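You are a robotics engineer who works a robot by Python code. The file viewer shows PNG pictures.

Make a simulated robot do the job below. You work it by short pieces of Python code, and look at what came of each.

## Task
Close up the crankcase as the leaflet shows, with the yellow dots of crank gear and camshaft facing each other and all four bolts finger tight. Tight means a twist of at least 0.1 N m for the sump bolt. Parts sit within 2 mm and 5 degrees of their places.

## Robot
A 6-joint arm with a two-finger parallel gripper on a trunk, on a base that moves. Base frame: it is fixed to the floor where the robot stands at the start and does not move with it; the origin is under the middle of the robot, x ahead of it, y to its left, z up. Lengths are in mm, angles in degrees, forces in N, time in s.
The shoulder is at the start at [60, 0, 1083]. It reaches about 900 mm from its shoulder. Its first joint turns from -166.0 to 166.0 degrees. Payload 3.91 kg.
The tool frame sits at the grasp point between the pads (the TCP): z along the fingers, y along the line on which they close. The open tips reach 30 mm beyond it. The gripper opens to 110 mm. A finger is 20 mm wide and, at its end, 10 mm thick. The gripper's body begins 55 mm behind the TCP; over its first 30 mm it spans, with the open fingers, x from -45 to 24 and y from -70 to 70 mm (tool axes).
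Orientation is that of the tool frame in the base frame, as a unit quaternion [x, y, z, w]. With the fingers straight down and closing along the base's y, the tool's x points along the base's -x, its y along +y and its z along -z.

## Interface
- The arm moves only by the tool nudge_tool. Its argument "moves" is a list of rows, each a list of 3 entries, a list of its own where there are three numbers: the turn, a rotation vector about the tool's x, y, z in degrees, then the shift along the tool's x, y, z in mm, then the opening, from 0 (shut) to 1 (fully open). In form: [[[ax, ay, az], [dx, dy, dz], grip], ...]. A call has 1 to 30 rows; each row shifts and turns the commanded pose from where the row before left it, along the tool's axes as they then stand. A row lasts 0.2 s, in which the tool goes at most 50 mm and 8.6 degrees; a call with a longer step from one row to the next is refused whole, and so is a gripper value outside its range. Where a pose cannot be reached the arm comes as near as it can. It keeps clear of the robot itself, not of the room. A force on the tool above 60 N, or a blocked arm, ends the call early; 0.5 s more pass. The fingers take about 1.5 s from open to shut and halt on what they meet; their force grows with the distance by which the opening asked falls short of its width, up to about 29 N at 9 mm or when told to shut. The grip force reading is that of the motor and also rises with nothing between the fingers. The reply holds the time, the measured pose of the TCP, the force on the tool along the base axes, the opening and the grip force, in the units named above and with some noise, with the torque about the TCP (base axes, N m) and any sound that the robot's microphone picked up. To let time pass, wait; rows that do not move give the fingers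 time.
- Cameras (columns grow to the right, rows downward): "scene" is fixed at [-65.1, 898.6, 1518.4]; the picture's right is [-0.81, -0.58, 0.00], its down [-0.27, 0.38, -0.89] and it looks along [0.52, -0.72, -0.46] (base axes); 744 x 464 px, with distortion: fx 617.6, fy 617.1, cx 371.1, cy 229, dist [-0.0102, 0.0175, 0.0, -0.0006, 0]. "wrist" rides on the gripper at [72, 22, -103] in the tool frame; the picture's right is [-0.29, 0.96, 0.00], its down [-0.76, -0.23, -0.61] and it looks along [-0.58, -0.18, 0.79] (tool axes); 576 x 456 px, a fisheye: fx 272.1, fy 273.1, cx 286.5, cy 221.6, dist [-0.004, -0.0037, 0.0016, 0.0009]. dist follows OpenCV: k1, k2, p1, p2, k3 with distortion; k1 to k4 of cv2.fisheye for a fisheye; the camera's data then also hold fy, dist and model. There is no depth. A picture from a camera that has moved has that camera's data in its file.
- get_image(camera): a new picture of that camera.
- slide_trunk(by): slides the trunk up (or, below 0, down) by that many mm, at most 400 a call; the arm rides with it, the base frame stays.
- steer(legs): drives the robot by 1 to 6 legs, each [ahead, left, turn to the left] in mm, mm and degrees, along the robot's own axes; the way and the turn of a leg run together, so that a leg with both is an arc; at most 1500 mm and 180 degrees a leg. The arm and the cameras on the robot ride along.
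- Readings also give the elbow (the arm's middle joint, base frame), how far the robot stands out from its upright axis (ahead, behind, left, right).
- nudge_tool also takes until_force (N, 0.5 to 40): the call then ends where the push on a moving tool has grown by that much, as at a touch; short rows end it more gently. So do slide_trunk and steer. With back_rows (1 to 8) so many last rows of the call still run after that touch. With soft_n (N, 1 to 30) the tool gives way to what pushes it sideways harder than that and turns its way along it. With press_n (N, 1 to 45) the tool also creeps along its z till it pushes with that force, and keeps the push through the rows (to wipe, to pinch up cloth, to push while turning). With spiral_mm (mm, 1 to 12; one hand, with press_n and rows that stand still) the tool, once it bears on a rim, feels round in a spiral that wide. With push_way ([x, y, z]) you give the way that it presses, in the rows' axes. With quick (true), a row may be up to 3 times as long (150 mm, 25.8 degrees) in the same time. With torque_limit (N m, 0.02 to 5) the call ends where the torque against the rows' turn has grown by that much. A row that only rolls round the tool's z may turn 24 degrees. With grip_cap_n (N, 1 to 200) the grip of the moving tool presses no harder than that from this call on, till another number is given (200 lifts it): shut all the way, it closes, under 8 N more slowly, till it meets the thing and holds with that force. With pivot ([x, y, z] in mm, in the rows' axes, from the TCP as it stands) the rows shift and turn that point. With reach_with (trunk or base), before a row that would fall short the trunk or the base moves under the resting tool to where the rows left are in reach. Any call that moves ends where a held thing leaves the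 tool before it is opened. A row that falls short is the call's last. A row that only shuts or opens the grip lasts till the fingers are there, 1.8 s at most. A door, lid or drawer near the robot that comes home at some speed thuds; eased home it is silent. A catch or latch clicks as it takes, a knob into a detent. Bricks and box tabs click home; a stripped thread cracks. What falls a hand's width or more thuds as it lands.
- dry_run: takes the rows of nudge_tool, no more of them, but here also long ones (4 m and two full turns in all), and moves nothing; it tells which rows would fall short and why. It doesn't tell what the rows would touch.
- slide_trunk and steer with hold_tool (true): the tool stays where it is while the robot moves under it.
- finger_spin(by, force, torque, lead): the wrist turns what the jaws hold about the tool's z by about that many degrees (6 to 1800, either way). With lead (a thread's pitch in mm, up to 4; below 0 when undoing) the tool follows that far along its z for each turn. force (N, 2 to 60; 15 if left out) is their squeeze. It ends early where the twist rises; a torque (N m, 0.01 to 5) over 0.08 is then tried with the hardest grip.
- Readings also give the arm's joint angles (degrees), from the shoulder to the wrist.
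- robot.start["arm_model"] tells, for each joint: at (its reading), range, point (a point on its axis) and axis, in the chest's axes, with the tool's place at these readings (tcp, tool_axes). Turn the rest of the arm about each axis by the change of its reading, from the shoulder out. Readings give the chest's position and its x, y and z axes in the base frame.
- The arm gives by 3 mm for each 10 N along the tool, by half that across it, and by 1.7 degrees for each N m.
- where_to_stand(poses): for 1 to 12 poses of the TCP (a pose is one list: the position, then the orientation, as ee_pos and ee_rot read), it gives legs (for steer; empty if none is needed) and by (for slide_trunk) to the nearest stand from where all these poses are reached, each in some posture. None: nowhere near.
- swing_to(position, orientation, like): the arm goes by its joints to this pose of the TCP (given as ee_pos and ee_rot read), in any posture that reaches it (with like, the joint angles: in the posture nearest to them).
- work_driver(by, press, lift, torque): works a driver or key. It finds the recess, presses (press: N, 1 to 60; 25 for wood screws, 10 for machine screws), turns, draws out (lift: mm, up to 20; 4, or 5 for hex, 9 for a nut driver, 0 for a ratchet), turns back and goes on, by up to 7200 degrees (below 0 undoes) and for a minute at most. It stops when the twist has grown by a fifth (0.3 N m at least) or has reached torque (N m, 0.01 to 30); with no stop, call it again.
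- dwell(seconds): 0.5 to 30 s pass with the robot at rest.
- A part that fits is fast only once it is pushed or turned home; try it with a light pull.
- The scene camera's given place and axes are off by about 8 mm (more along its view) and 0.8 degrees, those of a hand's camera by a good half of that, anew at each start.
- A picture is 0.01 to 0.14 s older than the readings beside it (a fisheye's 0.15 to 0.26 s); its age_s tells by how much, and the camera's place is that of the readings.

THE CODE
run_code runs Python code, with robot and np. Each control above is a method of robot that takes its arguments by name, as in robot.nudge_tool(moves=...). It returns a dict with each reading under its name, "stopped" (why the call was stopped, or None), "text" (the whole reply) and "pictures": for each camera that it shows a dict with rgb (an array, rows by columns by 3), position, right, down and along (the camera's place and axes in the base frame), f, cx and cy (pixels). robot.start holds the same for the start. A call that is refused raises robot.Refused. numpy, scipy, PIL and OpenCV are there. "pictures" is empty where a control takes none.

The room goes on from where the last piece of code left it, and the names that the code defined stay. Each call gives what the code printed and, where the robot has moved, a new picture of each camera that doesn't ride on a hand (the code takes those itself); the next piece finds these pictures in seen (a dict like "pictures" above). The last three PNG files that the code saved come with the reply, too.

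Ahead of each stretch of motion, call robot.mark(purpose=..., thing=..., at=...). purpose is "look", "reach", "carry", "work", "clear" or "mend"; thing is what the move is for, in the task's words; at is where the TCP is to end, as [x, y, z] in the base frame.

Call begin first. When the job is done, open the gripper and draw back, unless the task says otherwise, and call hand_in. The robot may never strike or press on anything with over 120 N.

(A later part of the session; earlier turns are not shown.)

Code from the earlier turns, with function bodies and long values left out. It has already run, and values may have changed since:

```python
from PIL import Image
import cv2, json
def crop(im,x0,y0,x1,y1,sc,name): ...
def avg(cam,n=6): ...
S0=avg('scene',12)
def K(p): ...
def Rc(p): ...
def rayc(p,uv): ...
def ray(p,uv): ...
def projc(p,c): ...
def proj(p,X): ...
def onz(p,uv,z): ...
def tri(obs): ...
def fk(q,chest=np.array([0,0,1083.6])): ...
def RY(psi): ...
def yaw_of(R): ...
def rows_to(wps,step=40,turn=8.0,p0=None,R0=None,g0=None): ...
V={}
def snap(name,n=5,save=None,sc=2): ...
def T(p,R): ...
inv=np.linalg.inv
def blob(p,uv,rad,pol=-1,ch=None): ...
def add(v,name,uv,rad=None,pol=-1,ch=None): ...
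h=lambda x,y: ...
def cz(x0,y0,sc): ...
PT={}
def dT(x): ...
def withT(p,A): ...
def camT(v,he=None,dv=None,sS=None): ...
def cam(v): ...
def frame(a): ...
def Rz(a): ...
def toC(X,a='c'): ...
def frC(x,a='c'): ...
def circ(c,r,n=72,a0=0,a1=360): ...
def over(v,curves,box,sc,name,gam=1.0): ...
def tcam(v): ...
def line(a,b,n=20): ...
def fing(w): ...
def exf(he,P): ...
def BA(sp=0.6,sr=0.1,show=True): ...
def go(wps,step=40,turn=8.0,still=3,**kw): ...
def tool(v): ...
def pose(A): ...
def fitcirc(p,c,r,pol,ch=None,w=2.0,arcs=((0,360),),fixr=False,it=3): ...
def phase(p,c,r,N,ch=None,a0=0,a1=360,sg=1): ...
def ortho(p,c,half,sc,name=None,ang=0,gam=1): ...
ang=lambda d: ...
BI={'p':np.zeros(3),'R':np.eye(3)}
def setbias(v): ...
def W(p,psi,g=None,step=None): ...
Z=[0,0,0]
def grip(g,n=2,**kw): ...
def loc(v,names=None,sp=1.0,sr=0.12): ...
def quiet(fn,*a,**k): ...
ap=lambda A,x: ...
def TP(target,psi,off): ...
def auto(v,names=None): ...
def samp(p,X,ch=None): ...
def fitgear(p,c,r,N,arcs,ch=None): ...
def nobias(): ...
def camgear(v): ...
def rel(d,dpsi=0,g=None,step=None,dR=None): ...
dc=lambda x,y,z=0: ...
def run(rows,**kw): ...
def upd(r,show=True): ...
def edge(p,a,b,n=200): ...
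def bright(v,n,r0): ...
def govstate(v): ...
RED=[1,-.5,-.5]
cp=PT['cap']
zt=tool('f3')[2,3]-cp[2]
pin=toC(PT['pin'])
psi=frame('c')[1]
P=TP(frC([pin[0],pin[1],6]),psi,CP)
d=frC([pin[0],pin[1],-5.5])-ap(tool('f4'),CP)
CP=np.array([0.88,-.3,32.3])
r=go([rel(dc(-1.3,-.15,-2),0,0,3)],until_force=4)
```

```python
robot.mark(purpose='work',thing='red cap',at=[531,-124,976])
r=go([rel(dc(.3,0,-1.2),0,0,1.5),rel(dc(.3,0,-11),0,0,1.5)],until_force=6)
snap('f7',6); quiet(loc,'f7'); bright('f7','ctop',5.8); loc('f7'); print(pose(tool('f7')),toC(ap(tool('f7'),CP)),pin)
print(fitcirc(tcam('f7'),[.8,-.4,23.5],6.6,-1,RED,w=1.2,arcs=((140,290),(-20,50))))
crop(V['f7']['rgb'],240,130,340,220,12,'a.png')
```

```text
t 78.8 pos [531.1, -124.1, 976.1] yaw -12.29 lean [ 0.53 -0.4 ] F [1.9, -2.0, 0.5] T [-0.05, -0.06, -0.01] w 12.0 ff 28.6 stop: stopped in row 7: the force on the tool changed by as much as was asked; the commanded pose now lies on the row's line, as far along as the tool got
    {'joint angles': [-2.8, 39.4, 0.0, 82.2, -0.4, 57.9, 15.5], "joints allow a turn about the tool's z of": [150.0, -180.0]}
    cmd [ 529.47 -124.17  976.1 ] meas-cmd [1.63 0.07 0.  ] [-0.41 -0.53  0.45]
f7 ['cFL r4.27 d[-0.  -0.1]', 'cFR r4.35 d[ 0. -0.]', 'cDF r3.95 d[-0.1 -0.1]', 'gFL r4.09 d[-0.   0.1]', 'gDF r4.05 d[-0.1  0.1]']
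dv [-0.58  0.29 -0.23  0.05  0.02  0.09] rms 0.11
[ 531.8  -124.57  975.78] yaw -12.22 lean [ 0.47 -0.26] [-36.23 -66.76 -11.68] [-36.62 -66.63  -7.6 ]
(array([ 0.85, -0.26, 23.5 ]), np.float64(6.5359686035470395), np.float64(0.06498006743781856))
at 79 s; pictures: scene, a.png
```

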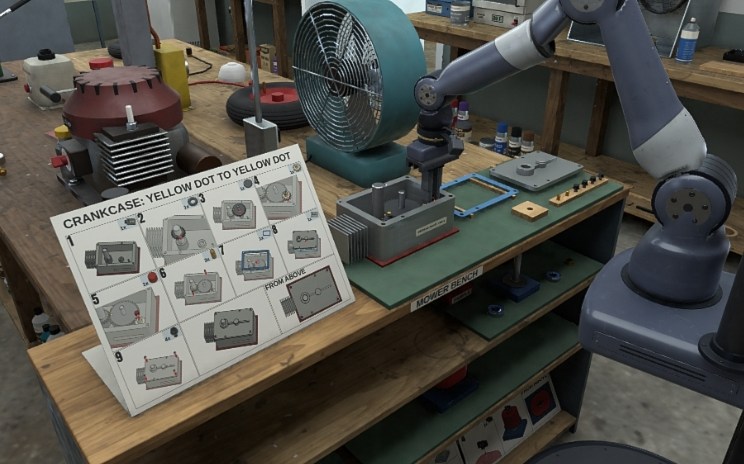

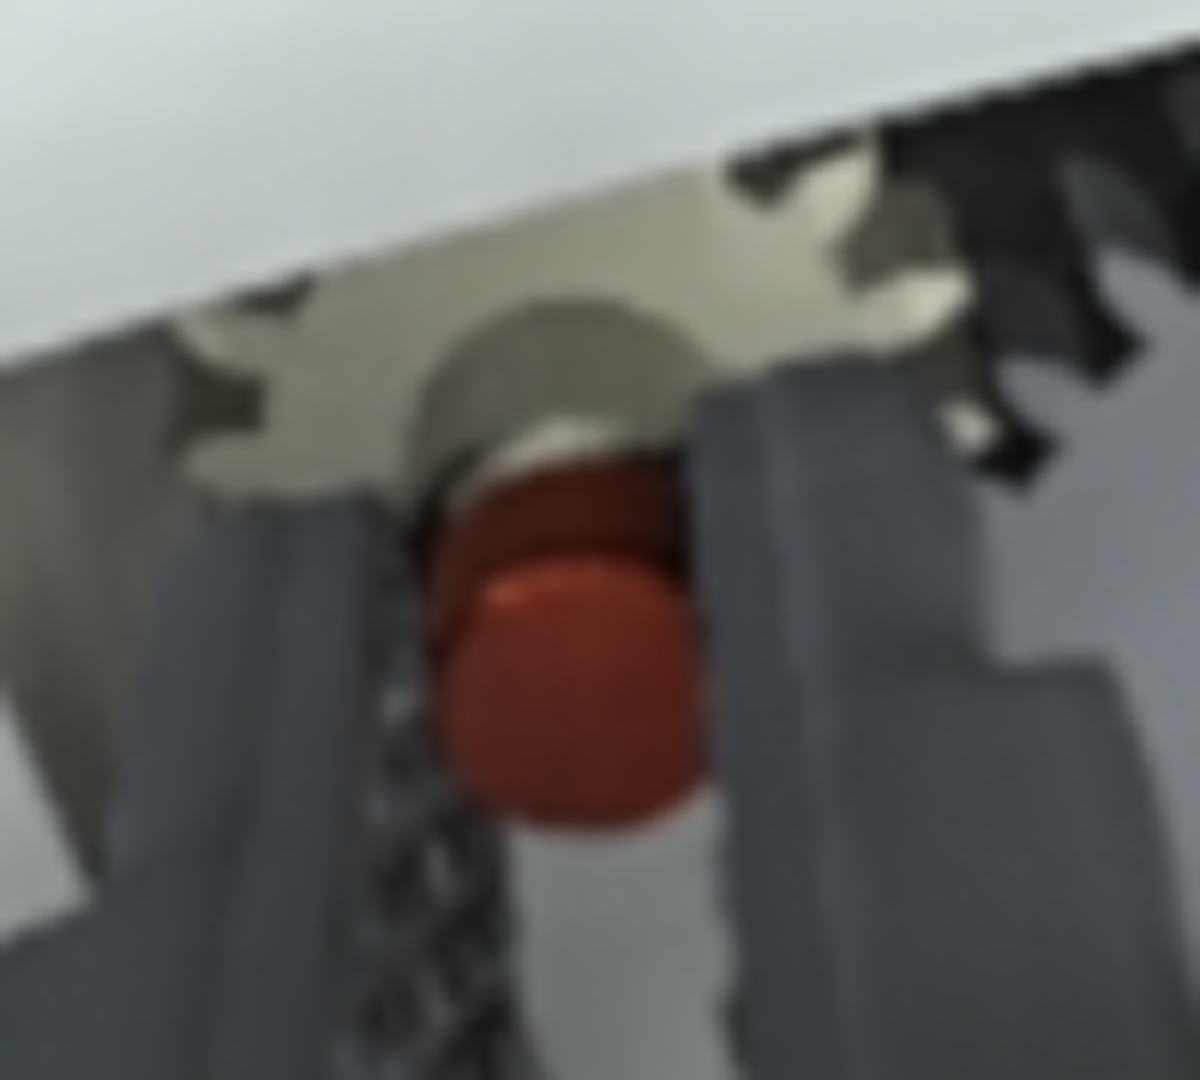

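```python
r=run([[Z,[0,0,2],0]]*5+[[Z,Z,0]]*3); print(r['text'])
snap('f8',4); quiet(loc,'f8'); print(pose(tool('f8')),toC(ap(tool('f8'),CP)),fitcirc(tcam('f8'),[.8,-.4,23.5],6.6,-1,RED,w=1.2,arcs=((140,290),(-20,50))))
r=run([[Z,[0,0,-4.5],0]]*2+[[Z,[0,0,-1.2],0]]*3+[[Z,Z,0]]*4)
snap('f9',4); quiet(loc,'f9'); print(pose(tool('f9')),toC(ap(tool('f9'),CP)),fitcirc(tcam('f9'),[.8,-.4,23.5],6.6,-1,RED,w=1.2,arcs=((140,290),(-20,50))))
```

```text
t 80.5 pos [532.2, -124.1, 975.9] yaw -12.17 lean [ 0.79 -0.2 ] F [-2.0, -0.6, 19.8] T [0.0, 0.06, 0.01] w 12.0 ff 29.3 stop: None
    {'mean force': [-1.43, -0.38, 20.26], 'joint angles': [-2.7, 39.7, 0.0, 82.1, -0.3, 57.5, 15.3], "joints allow a turn about the tool's z of": [150.0, -180.0]}
    cmd [ 529.47 -124.17  966.1 ] meas-cmd [2.73 0.07 9.8 ] [-0.2  -0.78  0.56]
t: 80.5
ee_pos: [532.2, -124.1, 975.9]
ee_rot: [0.106, 0.994, -0.001, 0.007]
wrist_force: [-2.0, -0.6, 19.8]
mean force: [-1.43, -0.38, 20.26]
torque: [0.0, 0.06, 0.01]
gripper_width: 12.0
finger_force: 29.3
joint angles: [-2.7, 39.7, 0.0, 82.1, -0.3, 57.5, 15.3]
elbow: [258.7, -139.4, 1379.2]
joints allow a turn about the tool's z of: [150.0, -180.0]
trunk travel left (down, up): [-523.0, 67.0]
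robot x, y, heading: [-7.6, -149.4, 0.1]
stands out: [588.0, 296.0, 296.0, 296.0]
chest position: [-10.0, -148.7, 1083.7]
chest axes: [[1.0, 0.0027, 0.0003], [-0.0027, 1.0, -0.0004], [-0.0003, 0.0004, 1.0]]
[ 531.95 -124.63  974.5 ] yaw -12.19 lean [ 0.77 -0.18] [-35.92 -66.71 -12.96] (array([ 0.85, -0.29, 23.5 ]), np.float64(7.1539725245753605), np.float64(0.10883791360257979))
t 82.4 pos [531.9, -124.5, 978.2] yaw -12.29 lean [ 0.56 -0.18] F [3.4, -1.4, -1.9] T [-0.03, -0.14, 0.0] w 12.0 ff 28.5 stop: None
    {'mean force': [3.88, -0.94, -1.18], 'joint angles': [-2.8, 39.1, 0.0, 82.3, -0.3, 57.9, 15.4], "joints allow a turn about the tool's z of": [150.0, -180.0]}
    cmd [ 529.47 -124.17  978.7 ] meas-cmd [ 2.43 -0.33 -0.5 ] [-0.18 -0.56  0.45]
[ 531.76 -124.67  977.44] yaw -12.22 lean [ 0.68 -0.24] [-36.14 -66.83 -10.02] (array([ 0.88, -0.21, 23.5 ]), np.float64(7.2106300309914255), np.float64(0.09713518352151365))
at 82 s; pictures: scene
```

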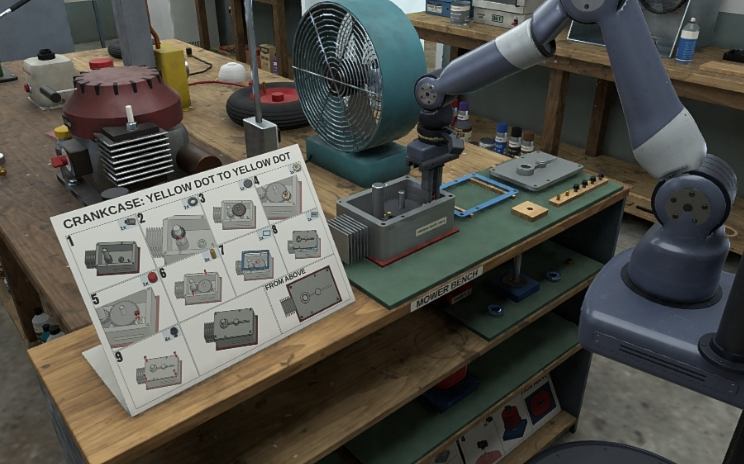

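```python
ims=[over(v,[circ(frC([pin[0],pin[1],-12.5]),8,30),circ(frC([pin[0],pin[1],-26]),8,30)],(262,140,318,210),9,None,.7) for v in('f7','f8','f9')]
Image.fromarray(np.hstack(ims)).save('a.png')
for v in('f4','e8','f7','f8'):
    for z in(-25,-26,-27):
        c_,r_,e_=fitcirc(cam(v),frC([pin[0],pin[1],z]),8,0,w=1.2,arcs=((110,200),) if v[0]=='f' else ((10,110),),fixr=True); print(v,'hub foot',toC(c_),r_,e_)
for v in('f4','e8'):
    for z in(-11,-12,-13):
        c_,r_,e_=fitcirc(cam(v),frC([pin[0],pin[1],z]),3.5,1,w=.8,arcs=((80,220),) if v[0]=='f' else ((-20,140),),fixr=True); print(v,'hub bore',toC(c_),r_,e_)
```

```text
f4 hub foot [-36.61 -66.99 -25.  ] 7.999994948374269 0.04262648810580015
f4 hub foot [-36.24 -67.11 -26.  ] 7.999993549969928 0.033270790506080075
f4 hub foot [-35.87 -67.2  -27.  ] 7.99999833242411 0.026605081432392434
e8 hub foot [-36.64 -66.67 -25.  ] 8.000012349603525 0.04936098697156996
e8 hub foot [-36.71 -67.02 -26.  ] 8.000009394613887 0.04933359611689514
e8 hub foot [-36.78 -67.36 -27.  ] 8.000008023176864 0.059340577389548704
f7 hub foot [-36.63 -66.95 -25.  ] 7.9999975841431 0.031182702161930927
f7 hub foot [-36.21 -67.09 -26.  ] 7.999998798283291 0.03701494386903726
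f7 hub foot [-35.8  -67.19 -27.  ] 8.00000083114929 0.03555704181864616
f8 hub foot [-36.56 -66.88 -25.  ] 7.999987943298628 0.050368093766872235
f8 hub foot [-36.14 -66.96 -26.  ] 7.999989890923415 0.06871290493319848
f8 hub foot [-35.7  -67.11 -27.  ] 7.999990434700665 0.060637564533564614
f4 hub bore [-37.2 -66.6 -11. ] 3.5000965563803694 0.09954670978741847
f4 hub bore [-36.76 -66.72 -12.  ] 3.500092150151803 0.08799220149987785
f4 hub bore [-36.32 -66.84 -13.  ] 3.500084423739387 0.09844784026187181
e8 hub bore [-36.55 -66.06 -11.  ] 3.5000368082425513 0.05578019551257837
e8 hub bore [-36.64 -66.46 -12.  ] 3.500034194826294 0.051872846663069974
e8 hub bore [-36.75 -66.84 -13.  ] 3.5000332401455756 0.051767466762111566
at 82 s; pictures: a.png
```

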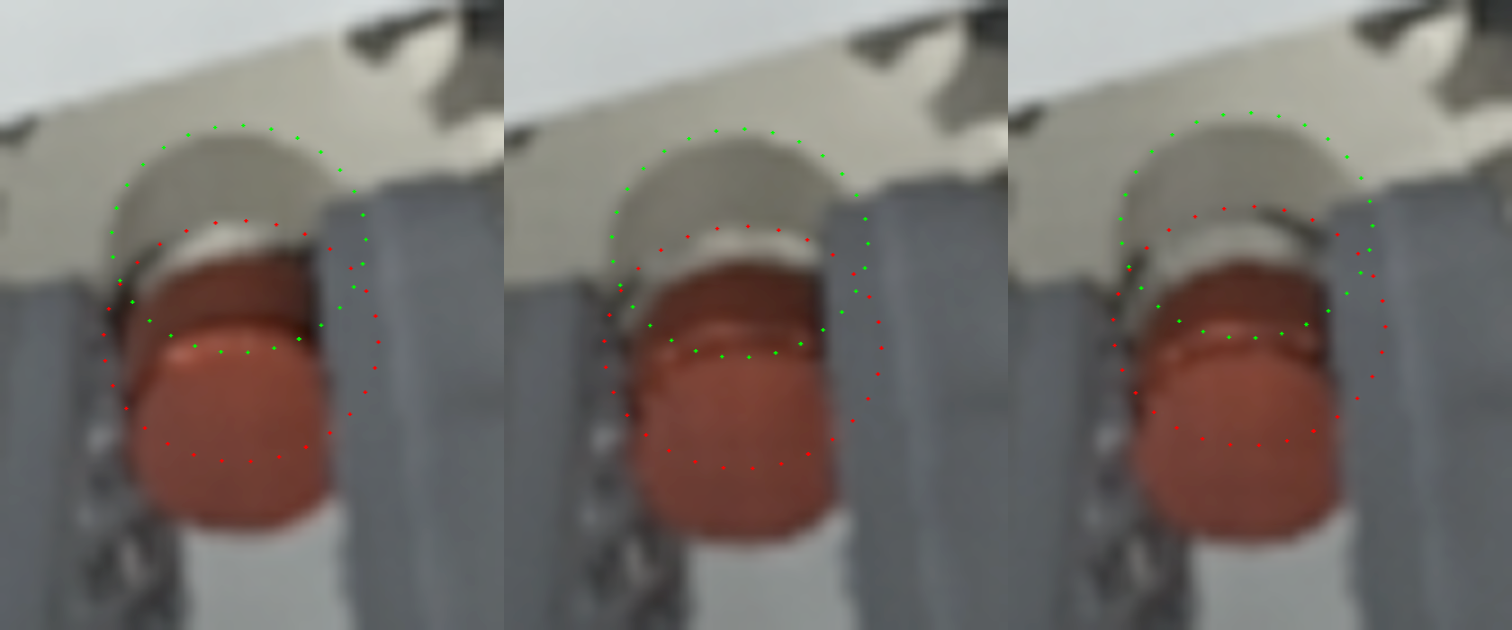

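```python
snap('f10',12); quiet(loc,'f10')
ims=[cv2.resize(V[v]['rgb'][150:205,268:308],None,fx=12,fy=12,interpolation=cv2.INTER_LANCZOS4) for v in('f6','f7','f8','f10')]
Image.fromarray((255*(np.hstack(ims)/255.)**.6).astype(np.uint8)).save('a.png')
for v in('f4','f6','f7','f8','f9','f10'): print(v,fitcirc(tcam(v),[.8,-.4,23.5],6.55,-1,RED,w=1.2,arcs=((150,280),),fixr=True))
crop(S0['rgb'],140,265,165,290,30,'b.png')
```

```text
f4 (array([ 0.8 , -0.18, 23.5 ]), np.float64(6.5500058989727155), np.float64(0.05321976752689392))
f6 (array([ 0.7, -0.3, 23.5]), np.float64(6.549984257977061), np.float64(0.14560742820417882))
f7 (array([ 0.79, -0.22, 23.5 ]), np.float64(6.550022573504278), np.float64(0.07157430795069075))
f8 (array([ 0.21, -0.61, 23.5 ]), np.float64(6.5499556621376325), np.float64(0.08565163235131462))
f9 (array([ 0.21, -0.6 , 23.5 ]), np.float64(6.549973522795466), np.float64(0.05758832623763066))
f10 (array([ 0.24, -0.6 , 23.5 ]), np.float64(6.5499761868129145), np.float64(0.04582272349387488))
at 82 s; pictures: a.png, b.png
```

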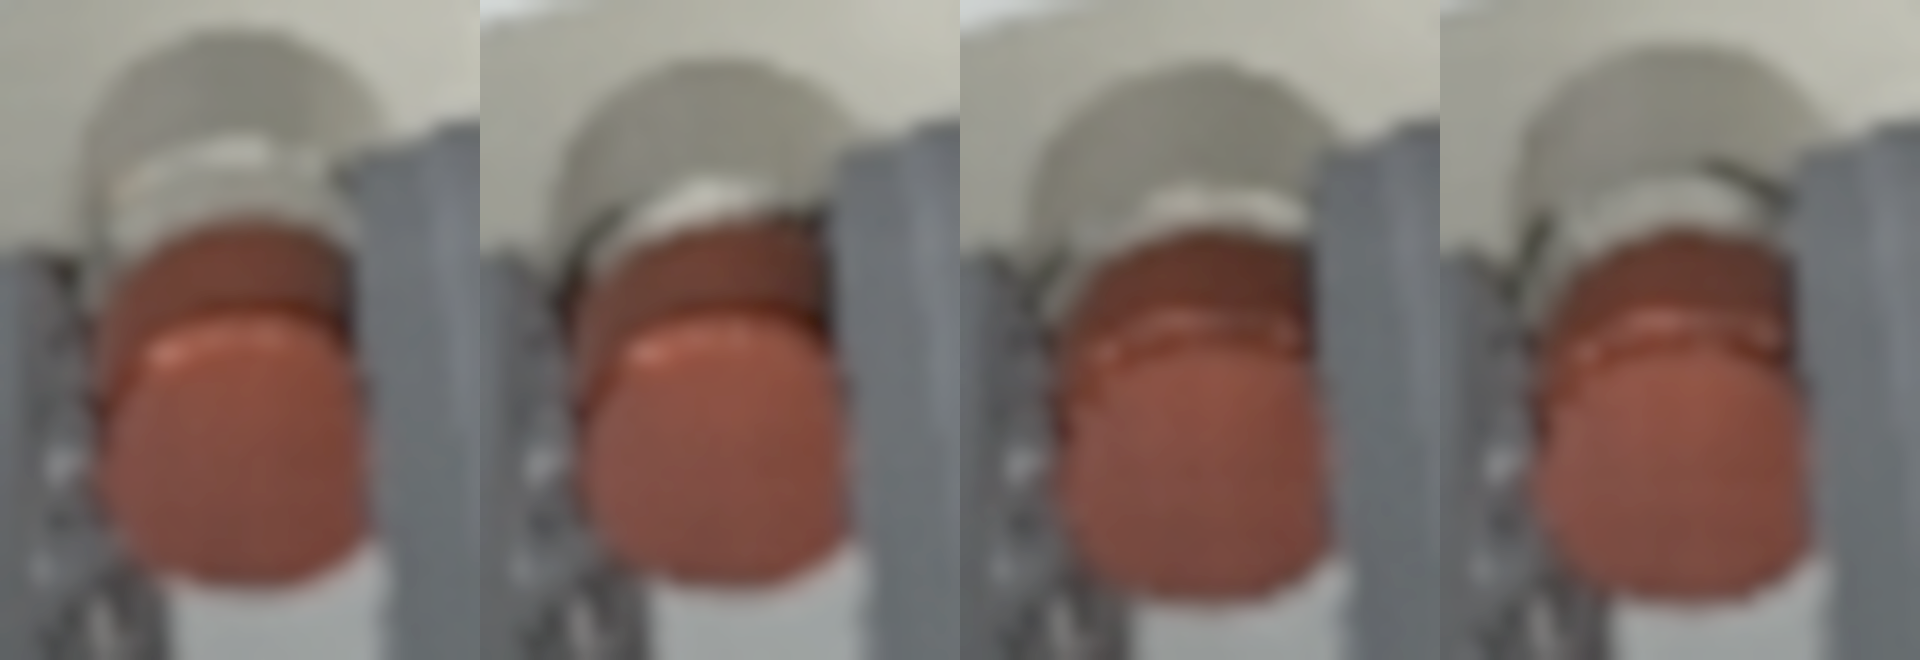

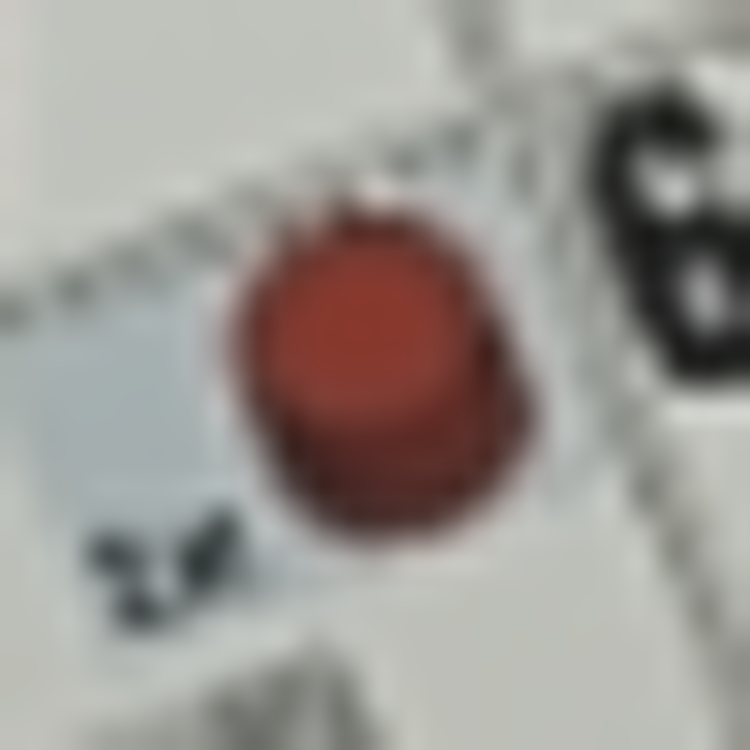

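```python
CP=np.array([0.88,-.42,31.2])
def capstate(v):
    snap(v,4); quiet(loc,v); bright(v,'ctop',5.8); quiet(loc,v)
    print('>>',pose(tool(v)),toC(ap(tool(v),CP)),fitcirc(tcam(v),[.5,-.4,23.5],6.55,-1,RED,w=1.2,arcs=((150,280),),fixr=True)[0])
r=go([rel(dc(.5,0,9),0,0,4.5)]); capstate('f11')
d=frC([pin[0],pin[1],-6.0])-ap(tool('f11'),CP)
r=go([rel(d,0,0,3)],until_force=4); capstate('f12')
```

```text
t 83.7 pos [531.9, -122.9, 987.2] yaw -12.29 lean [ 0.57 -0.06] F [1.0, -0.8, -0.2] T [0.01, 0.0, 0.01] w 12.0 ff 28.9 stop: None
    {'mean force': [-0.26, 0.24, 0.03], 'joint angles': [-2.9, 38.4, 0.0, 81.4, -0.3, 59.7, 15.5], "joints allow a turn about the tool's z of": [150.0, -180.0]}
    cmd [ 529.96 -124.28  987.7 ] meas-cmd [ 1.94  1.38 -0.5 ] [-0.06 -0.57  0.45]
>> [ 532.01 -123.43  987.64] yaw -12.21 lean [ 0.42 -0.2 ] [-36.32 -65.7    1.28] [ 0.26 -0.6  23.5 ]
t 85.1 pos [532.0, -124.7, 980.9] yaw -12.29 lean [ 0.57 -0.06] F [0.4, 0.2, -0.4] T [-0.01, 0.01, 0.03] w 12.0 ff 29.3 stop: None
    {'mean force': [-0.17, -0.46, 0.01], 'joint angles': [-2.7, 39.1, 0.0, 81.8, -0.3, 58.7, 15.3], "joints allow a turn about the tool's z of": [150.0, -180.0]}
    cmd [ 529.46 -125.12  980.42] meas-cmd [2.54 0.42 0.48] [-0.06 -0.57  0.45]
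>> [ 532.12 -125.1   979.95] yaw -12.21 lean [ 0.36 -0.17] [-35.88 -67.29  -6.4 ] [ 0.23 -0.61 23.5 ]
at 85 s; pictures: scene
```

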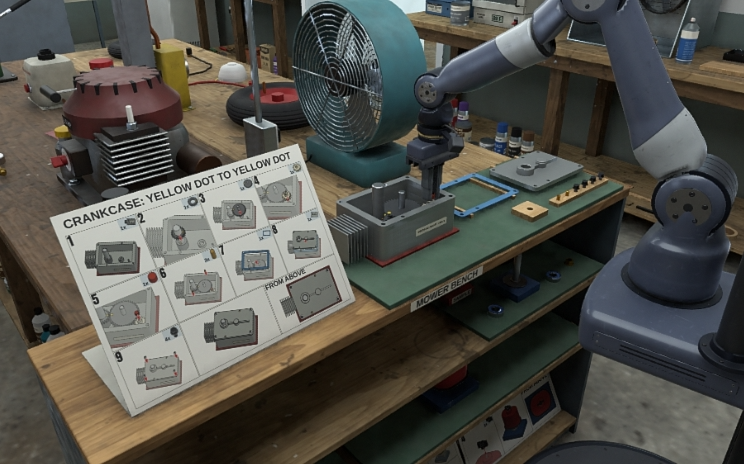

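```python
r=go([rel(dc(0,.5,-3),0,0,1.5)],until_force=8); capstate('f13')
for i in range(4):
    if r['stopped']: break
    r=go([rel([0,0,-1.6],0,0,1.6)]); capstate('f14')
    if r['mean force'][2]>14: break
```

```text
t 86.5 pos [532.3, -125.4, 977.6] yaw -12.29 lean [ 0.67 -0.19] F [1.6, -0.6, 1.3] T [-0.04, -0.08, -0.03] w 12.0 ff 29.2 stop: None
    {'mean force': [1.49, -0.64, 0.4], 'joint angles': [-2.8, 39.3, 0.0, 82.0, -0.3, 58.1, 15.4], "joints allow a turn about the tool's z of": [150.0, -180.0]}
    cmd [ 529.57 -124.63  977.42] meas-cmd [ 2.73 -0.77  0.18] [-0.19 -0.67  0.45]
>> [ 531.87 -124.69  977.39] yaw -12.22 lean [ 0.5  -0.22] [-36.14 -66.95  -8.97] [ 0.23 -0.61 23.5 ]
t 87.6 pos [530.8, -124.2, 974.9] yaw -12.29 lean [ 0.67 -0.19] F [3.0, -1.5, 0.6] T [-0.03, -0.02, 0.0] w 12.0 ff 28.4 stop: None
    {'mean force': [1.91, -1.66, 0.9], 'joint angles': [-2.8, 39.4, 0.0, 82.1, -0.4, 57.9, 15.5], "joints allow a turn about the tool's z of": [150.0, -180.0]}
    cmd [ 529.57 -124.63  975.82] meas-cmd [ 1.23  0.43 -0.92] [-0.19 -0.67  0.45]
>> [ 531.88 -124.58  975.84] yaw -12.23 lean [ 0.52 -0.29] [-36.14 -66.88 -10.51] [ 0.21 -0.62 23.5 ]
t 88.7 pos [533.0, -123.9, 974.9] yaw -12.29 lean [ 0.67 -0.19] F [2.1, -2.6, 1.2] T [-0.02, -0.04, 0.01] w 12.0 ff 29.2 stop: None
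    {'mean force': [1.79, -1.65, 1.23], 'joint angles': [-2.8, 39.5, 0.0, 82.2, -0.4, 57.7, 15.5], "joints allow a turn about the tool's z of": [150.0, -180.0]}
    cmd [ 529.57 -124.63  974.22] meas-cmd [3.43 0.73 0.68] [-0.19 -0.67  0.45]
>> [ 531.99 -124.42  974.55] yaw -12.24 lean [ 0.45 -0.35] [-36.1  -66.75 -11.81] [ 0.23 -0.6  23.5 ]
t 89.8 pos [533.0, -123.8, 974.9] yaw -12.29 lean [ 0.65 -0.42] F [2.0, -2.0, 7.3] T [-0.08, -0.05, 0.03] w 12.0 ff 29.4 stop: None
    {'mean force': [1.15, -1.8, 6.95], 'joint angles': [-2.8, 39.6, 0.0, 82.2, -0.4, 57.6, 15.5], "joints allow a turn about the tool's z of": [150.0, -180.0]}
    cmd [ 529.57 -124.63  972.62] meas-cmd [3.43 0.83 2.28] [-0.42 -0.65  0.45]
>> [ 531.98 -124.37  974.55] yaw -12.24 lean [ 0.54 -0.36] [-36.07 -66.68 -11.81] [ 0.26 -0.61 23.5 ]
t 90.9 pos [533.0, -123.9, 974.9] yaw -12.29 lean [ 0.55 -0.29] F [-0.2, 0.5, 8.8] T [0.02, -0.01, -0.02] w 12.0 ff 29.2 stop: None
    {'mean force': [-0.21, -0.73, 8.82], 'joint angles': [-2.8, 39.6, 0.0, 82.1, -0.3, 57.7, 15.4], "joints allow a turn about the tool's z of": [150.0, -180.0]}
    cmd [ 529.57 -124.63  971.02] meas-cmd [3.43 0.73 3.88] [-0.29 -0.54  0.45]
>> [ 532.06 -124.44  974.54] yaw -12.23 lean [ 0.45 -0.26] [-36.03 -66.7  -11.81] [ 0.21 -0.61 23.5 ]
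at 91 s; pictures: scene
```

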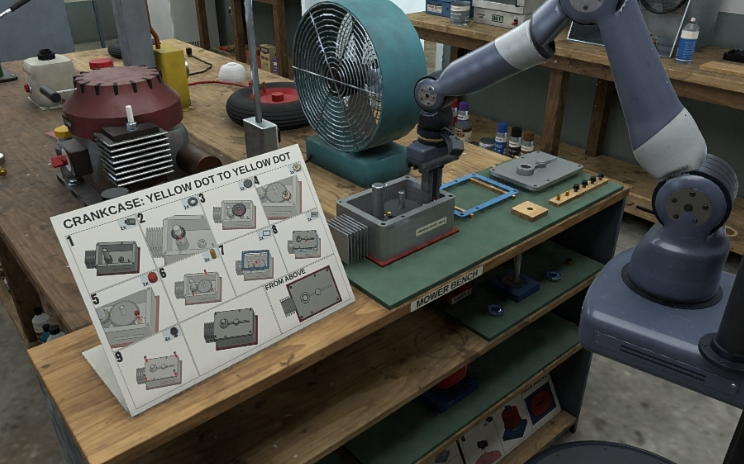

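```python
r=run([[Z,[0,0,-3],0],[Z,Z,0.17],[Z,[0,0,-6],0.17],[Z,[0,0,-5.5],0.17],[Z,Z,0.0]])
r=go([rel([0,0,-6],0,0,1.5)]); snap('f15',3); quiet(loc,'f15'); print('tips',toC(ap(tool('f15'),[0,0,30])))
r=go([rel([0,0,-13],0,0,2.2)],still=4); snap('f16',3); quiet(loc,'f16'); print('tips',toC(ap(tool('f16'),[0,0,30])))
print(r['text'])
```

```text
t 92.9 pos [531.5, -123.5, 987.1] yaw -12.29 lean [ 0.06 -0.47] F [-0.9, 0.6, 0.9] T [0.01, -0.04, -0.01] w 0.1 ff 22.7 stop: None
    {'joint angles': [-2.9, 38.7, 0.0, 81.3, -0.6, 59.7, 15.7], "joints allow a turn about the tool's z of": [150.0, -180.0]}
    cmd [ 529.57 -124.63  985.52] meas-cmd [1.93 1.13 1.58] [-0.47 -0.06  0.45]
t 94.4 pos [531.6, -123.5, 986.9] yaw -12.29 lean [ 0.28 -0.61] F [-1.0, 0.1, 12.6] T [0.0, 0.06, 0.03] w 0.1 ff 22.9 stop: None
    {'mean force': [-0.93, 0.51, 12.83], 'joint angles': [-2.9, 38.8, 0.0, 81.3, -0.6, 59.6, 15.8], "joints allow a turn about the tool's z of": [150.0, -180.0]}
    cmd [ 529.57 -124.63  979.52] meas-cmd [2.03 1.13 7.38] [-0.61 -0.28  0.45]
tips [-35.36 -66.11   0.11]
t 96.5 pos [532.1, -123.3, 985.9] yaw -12.29 lean [ 0.56 -0.18] F [-3.7, -0.1, 41.4] T [0.02, 0.23, 0.02] w 0.1 ff 22.7 stop: None
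    {'mean force': [-4.03, 0.25, 42.2], 'joint angles': [-2.7, 39.1, 0.0, 81.1, -0.1, 59.3, 15.3], "joints allow a turn about the tool's z of": [150.0, -180.0]}
    cmd [ 529.57 -124.63  966.52] meas-cmd [ 2.53  1.33 19.38] [-0.18 -0.56  0.45]
tips [-35.21 -65.93  -0.22]
t: 96.5
ee_pos: [532.1, -123.3, 985.9]
ee_rot: [0.107, 0.994, -0.001, 0.005]
wrist_force: [-3.7, -0.1, 41.4]
mean force: [-4.03, 0.25, 42.2]
torque: [0.02, 0.23, 0.02]
gripper_width: 0.1
finger_force: 22.7
joint angles: [-2.7, 39.1, 0.0, 81.1, -0.1, 59.3, 15.3]
elbow: [255.9, -137.5, 1381.9]
joints allow a turn about the tool's z of: [150.0, -180.0]
trunk travel left (down, up): [-523.0, 67.0]
robot x, y, heading: [-7.6, -149.5, 0.1]
stands out: [588.0, 296.0, 296.0, 296.0]
chest position: [-12.3, -148.0, 1083.3]
chest axes: [[1.0, 0.0027, 0.0016], [-0.0027, 1.0, -0.0004], [-0.0016, 0.0004, 1.0]]
at 97 s; pictures: scene
```

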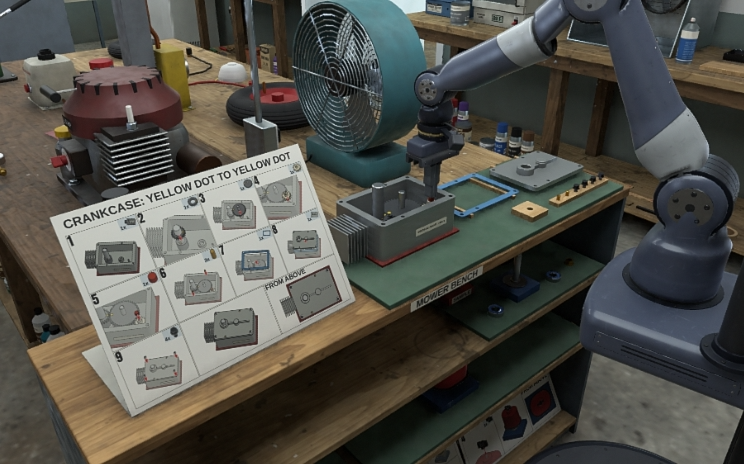

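```python
robot.mark(purpose='clear',thing='red cap',at=[530,-124,1005])
r=go([rel([0,0,22],0,0,11),rel([0,0,38],0,0.22,11)],still=4); snap('g1',8); quiet(loc,'g1'); bright('g1','ctop',5.8); loc('g1')
cs=[circ(frC([pin[0],pin[1],-3]),6.55,24),circ(frC([pin[0],pin[1],-11.8]),6.55,24),circ(frC([pin[0],pin[1],-12.2]),8,24)]
over('g1',cs,(250,115,330,195),13,'a.png',.7)
for z in(0,-1,-2,-3):
    c_,r_,e_=fitcirc(cam('g1'),frC([pin[0],pin[1],z]),6.55,-1,RED,w=1.8,arcs=((-110,70),)); print(toC(c_),r_,e_)
S2=withT(avg('scene',10),camT('S')); over(S2,cs[:1],(420,188,445,210),36,'b.png');
```

```text
t 98.2 pos [531.4, -125.2, 1006.3] yaw -12.29 lean [ 0.34 -0.04] F [-0.3, 0.0, -0.4] T [-0.01, -0.01, 0.0] w 24.1 ff 0.0 stop: None
    {'mean force': [0.05, -0.08, -0.03], 'joint angles': [-2.7, 36.8, 0.0, 80.5, -0.2, 62.3, 15.2], "joints allow a turn about the tool's z of": [150.0, -180.0]}
    cmd [ 529.57 -124.63 1004.52] meas-cmd [ 1.83 -0.57  1.78] [-0.04 -0.34  0.45]
g1 ['cFL r4.30 d[0. 0.]', 'cFR r4.37 d[-0.  0.]', 'cDF r3.92 d[-0.  -0.1]', 'gFL r4.09 d[-0. -0.]', 'gFR r3.96 d[ 0.2 -0.2]', 'gDF r3.97 d[-0.2  0.1]']
dv [-0.75 -0.79  1.2  -0.04  0.1  -0.04] rms 0.09
[-37.   -66.72   0.  ] 6.113243706014466 0.04410730223970294
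[-36.53 -66.84  -1.  ] 6.154314596357185 0.043642090687525226
[-36.07 -66.97  -2.  ] 6.196964643909868 0.044484930394226296
[-35.6  -67.09  -3.  ] 6.241162956109069 0.04495263440243154
at 98 s; pictures: scene, a.png, b.png
```

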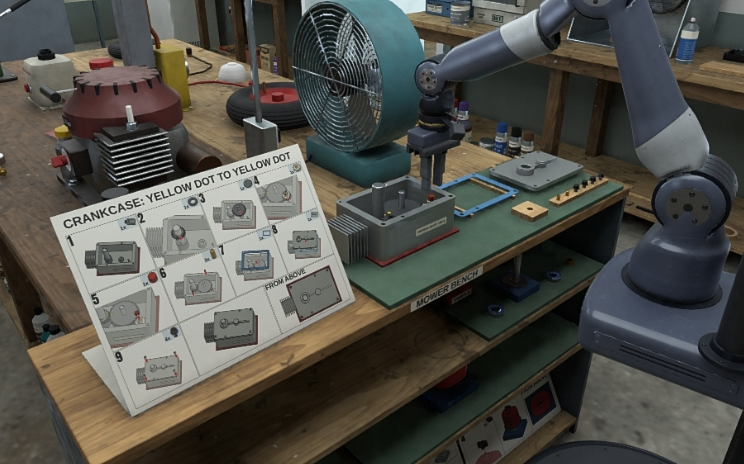

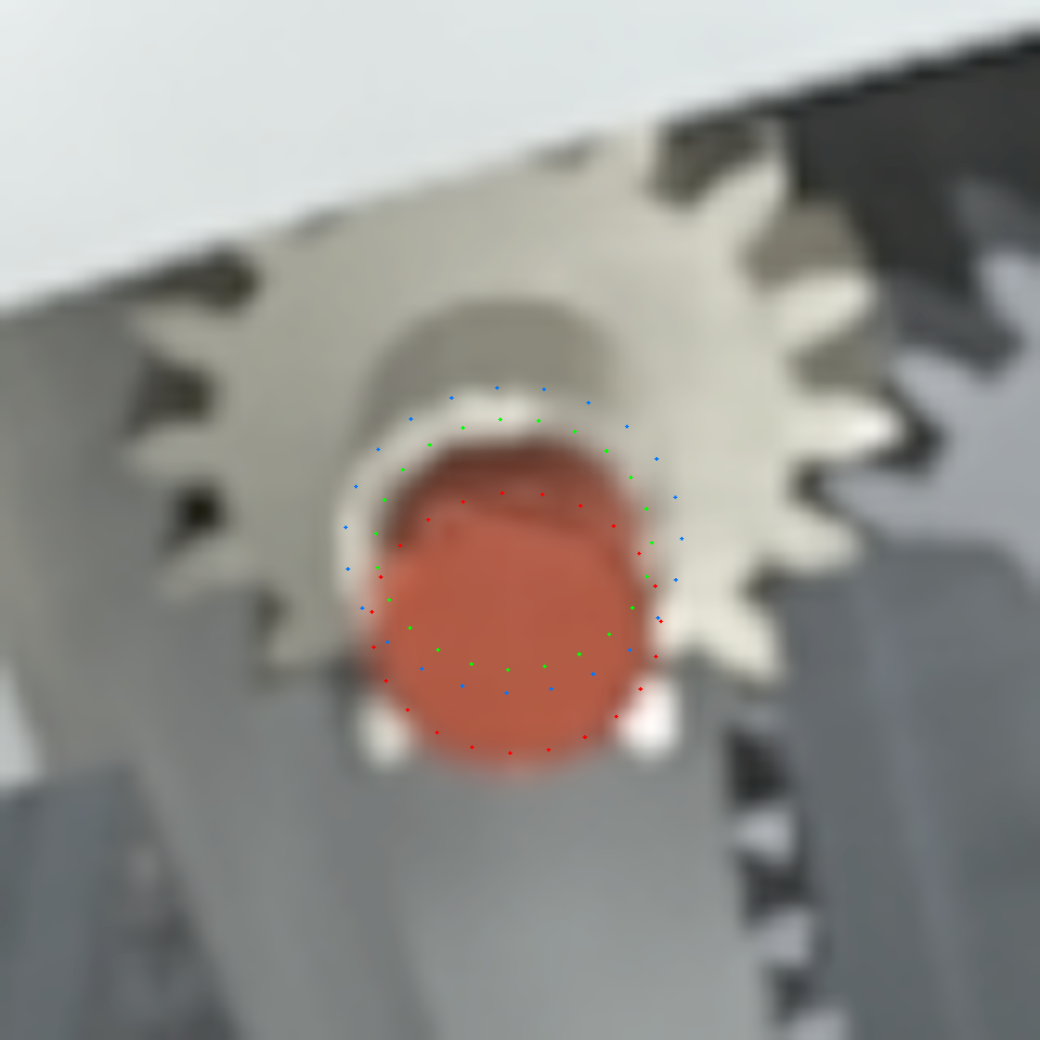

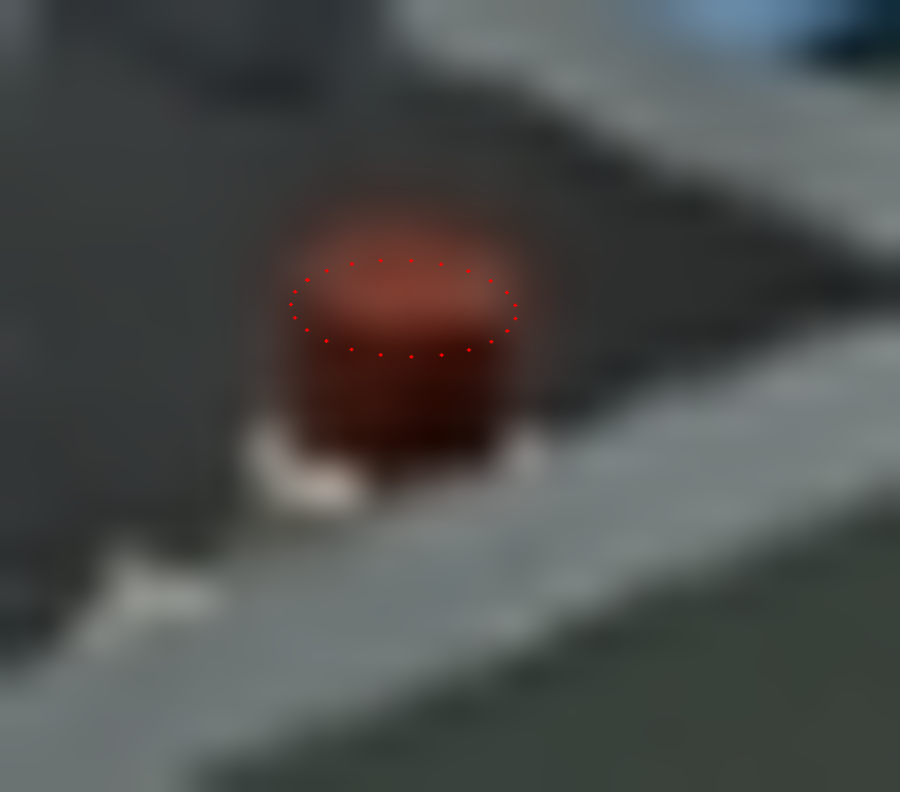

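```python
d1=PT['dw1']; robot.mark(purpose='reach',thing='dowel',at=[d1[0],d1[1],914])
nobias(); BI['R']=Rz(.3)
r=go([W([462,-240,1000],-12.7,0.22)]); snap('g2',12); quiet(loc,'g2'); bright('g2','ctop',5.8); loc('g2')
u=proj(cam('g2'),frC([pin[0],pin[1],-8]))[0].astype(int); box=(u[0]-22,u[1]-22,u[0]+18,u[1]+18)
cs=[circ(frC([pin[0],pin[1],-1.2]),6.55,24),circ(frC([pin[0],pin[1],-11.1]),6.55,24),circ(frC([pin[0],pin[1],-11.1]),8,24)]
Image.fromarray(np.hstack([over('g2',cs,box,20,None,.7),over('g2',[],box,20,None,.7)])).save('a.png')
```

```text
t 99.9 pos [465.5, -242.4, 999.7] yaw -12.74 lean [ 0.33 -0.15] F [0.2, -0.9, 0.1] T [0.02, 0.0, -0.01] w 24.1 ff 0.1 stop: None
    {'mean force': [-0.42, -0.26, -0.07], 'joint angles': [13.0, 30.1, 0.0, 92.7, 0.0, 56.8, 0.0], "joints allow a turn about the tool's z of": [170.0, -170.0]}
    cmd [ 462. -240. 1000.] meas-cmd [ 3.5 -2.4 -0.3] [-0.15 -0.33  0.26]
no ctop 7.00415610005815 0.19552661499850998
g2 ['cFR r4.24 d[ 0.  -0.1]', 'gFL r4.14 d[0.  0.1]', 'gFR r4.17 d[ 0.1 -0.2]', 'gDF r4.12 d[-0.   0.1]', 'vFL r3.96 d[-0.2 -0. ]']
dv [-0.04 -1.02  1.85 -0.02  0.38 -0.38] rms 0.09
at 100 s; pictures: scene, a.png
```

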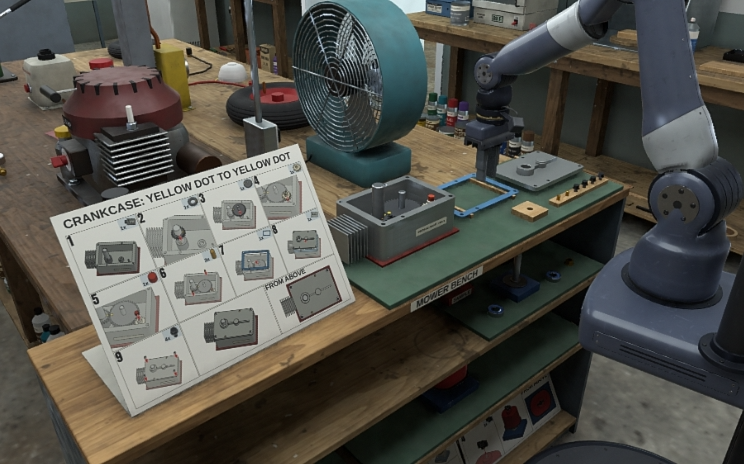

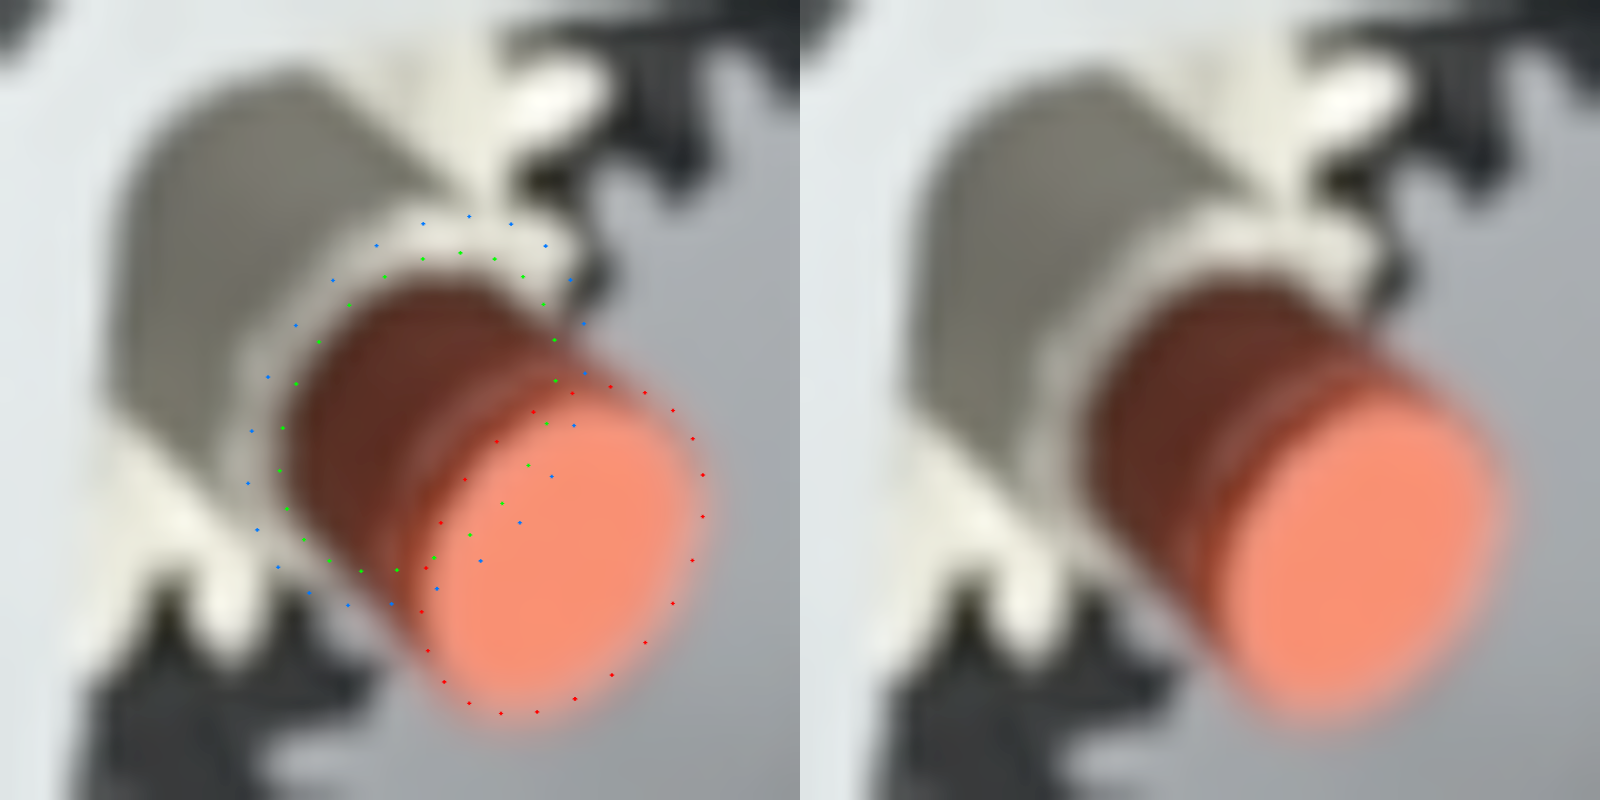

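```python
BI['p']=np.array([2.5,-2.5,0])
r=go([W([d1[0]+8,d1[1]+14,955],-12.7,0.2),W([d1[0],d1[1],930],-12.7,0.2,15)])
BR=[.5,.5,-1]
def dowel(v,n):
    c_,r_,e_=fitcirc(cam(v),PT[n],3.3,0,None,w=1.5); print(n,c_,r_,e_,'in tool',ap(inv(tool(v)),c_)); return c_
snap('g3',6,'b.png'); loc('g3'); c_=dowel('g3','dw1'); print(pose(tool('g3')))
over('g3',[circ(c_,3.3,16),circ(PT['dw1'],3.3,16)],(240,130,340,220),10,'a.png');
```

```text
t 102.7 pos [358.3, -412.8, 930.8] yaw -12.74 lean [ 0.33 -0.15] F [0.5, 0.0, 0.2] T [0.02, -0.02, -0.03] w 21.2 ff 0.1 stop: None
    {'mean force': [0.11, 0.0, -0.05], 'joint angles': [41.0, 36.0, 0.0, 99.3, 0.1, 44.5, -28.1], "joints allow a turn about the tool's z of": [200.0, -140.0]}
    cmd [ 354.66 -413.83  930.  ] meas-cmd [3.64 1.03 0.8 ] [-0.15 -0.33  0.26]
g3 ['gDF r4.19 d[0.1 0. ]', 'vFL r4.14 d[-0.  0.]']
dv [-0.22  1.01  0.42 -0.05 -0.05 -0.09] rms 0.03
dw1 [ 356.98 -416.25  891.24] 3.9743679633316455 0.09135268960241838 in tool [ 1.69 -1.48 38.03]
[ 358.82 -415.1   929.27] yaw -12.69 lean [ 0.2  -0.12]
at 103 s; pictures: scene, b.png, a.png
```

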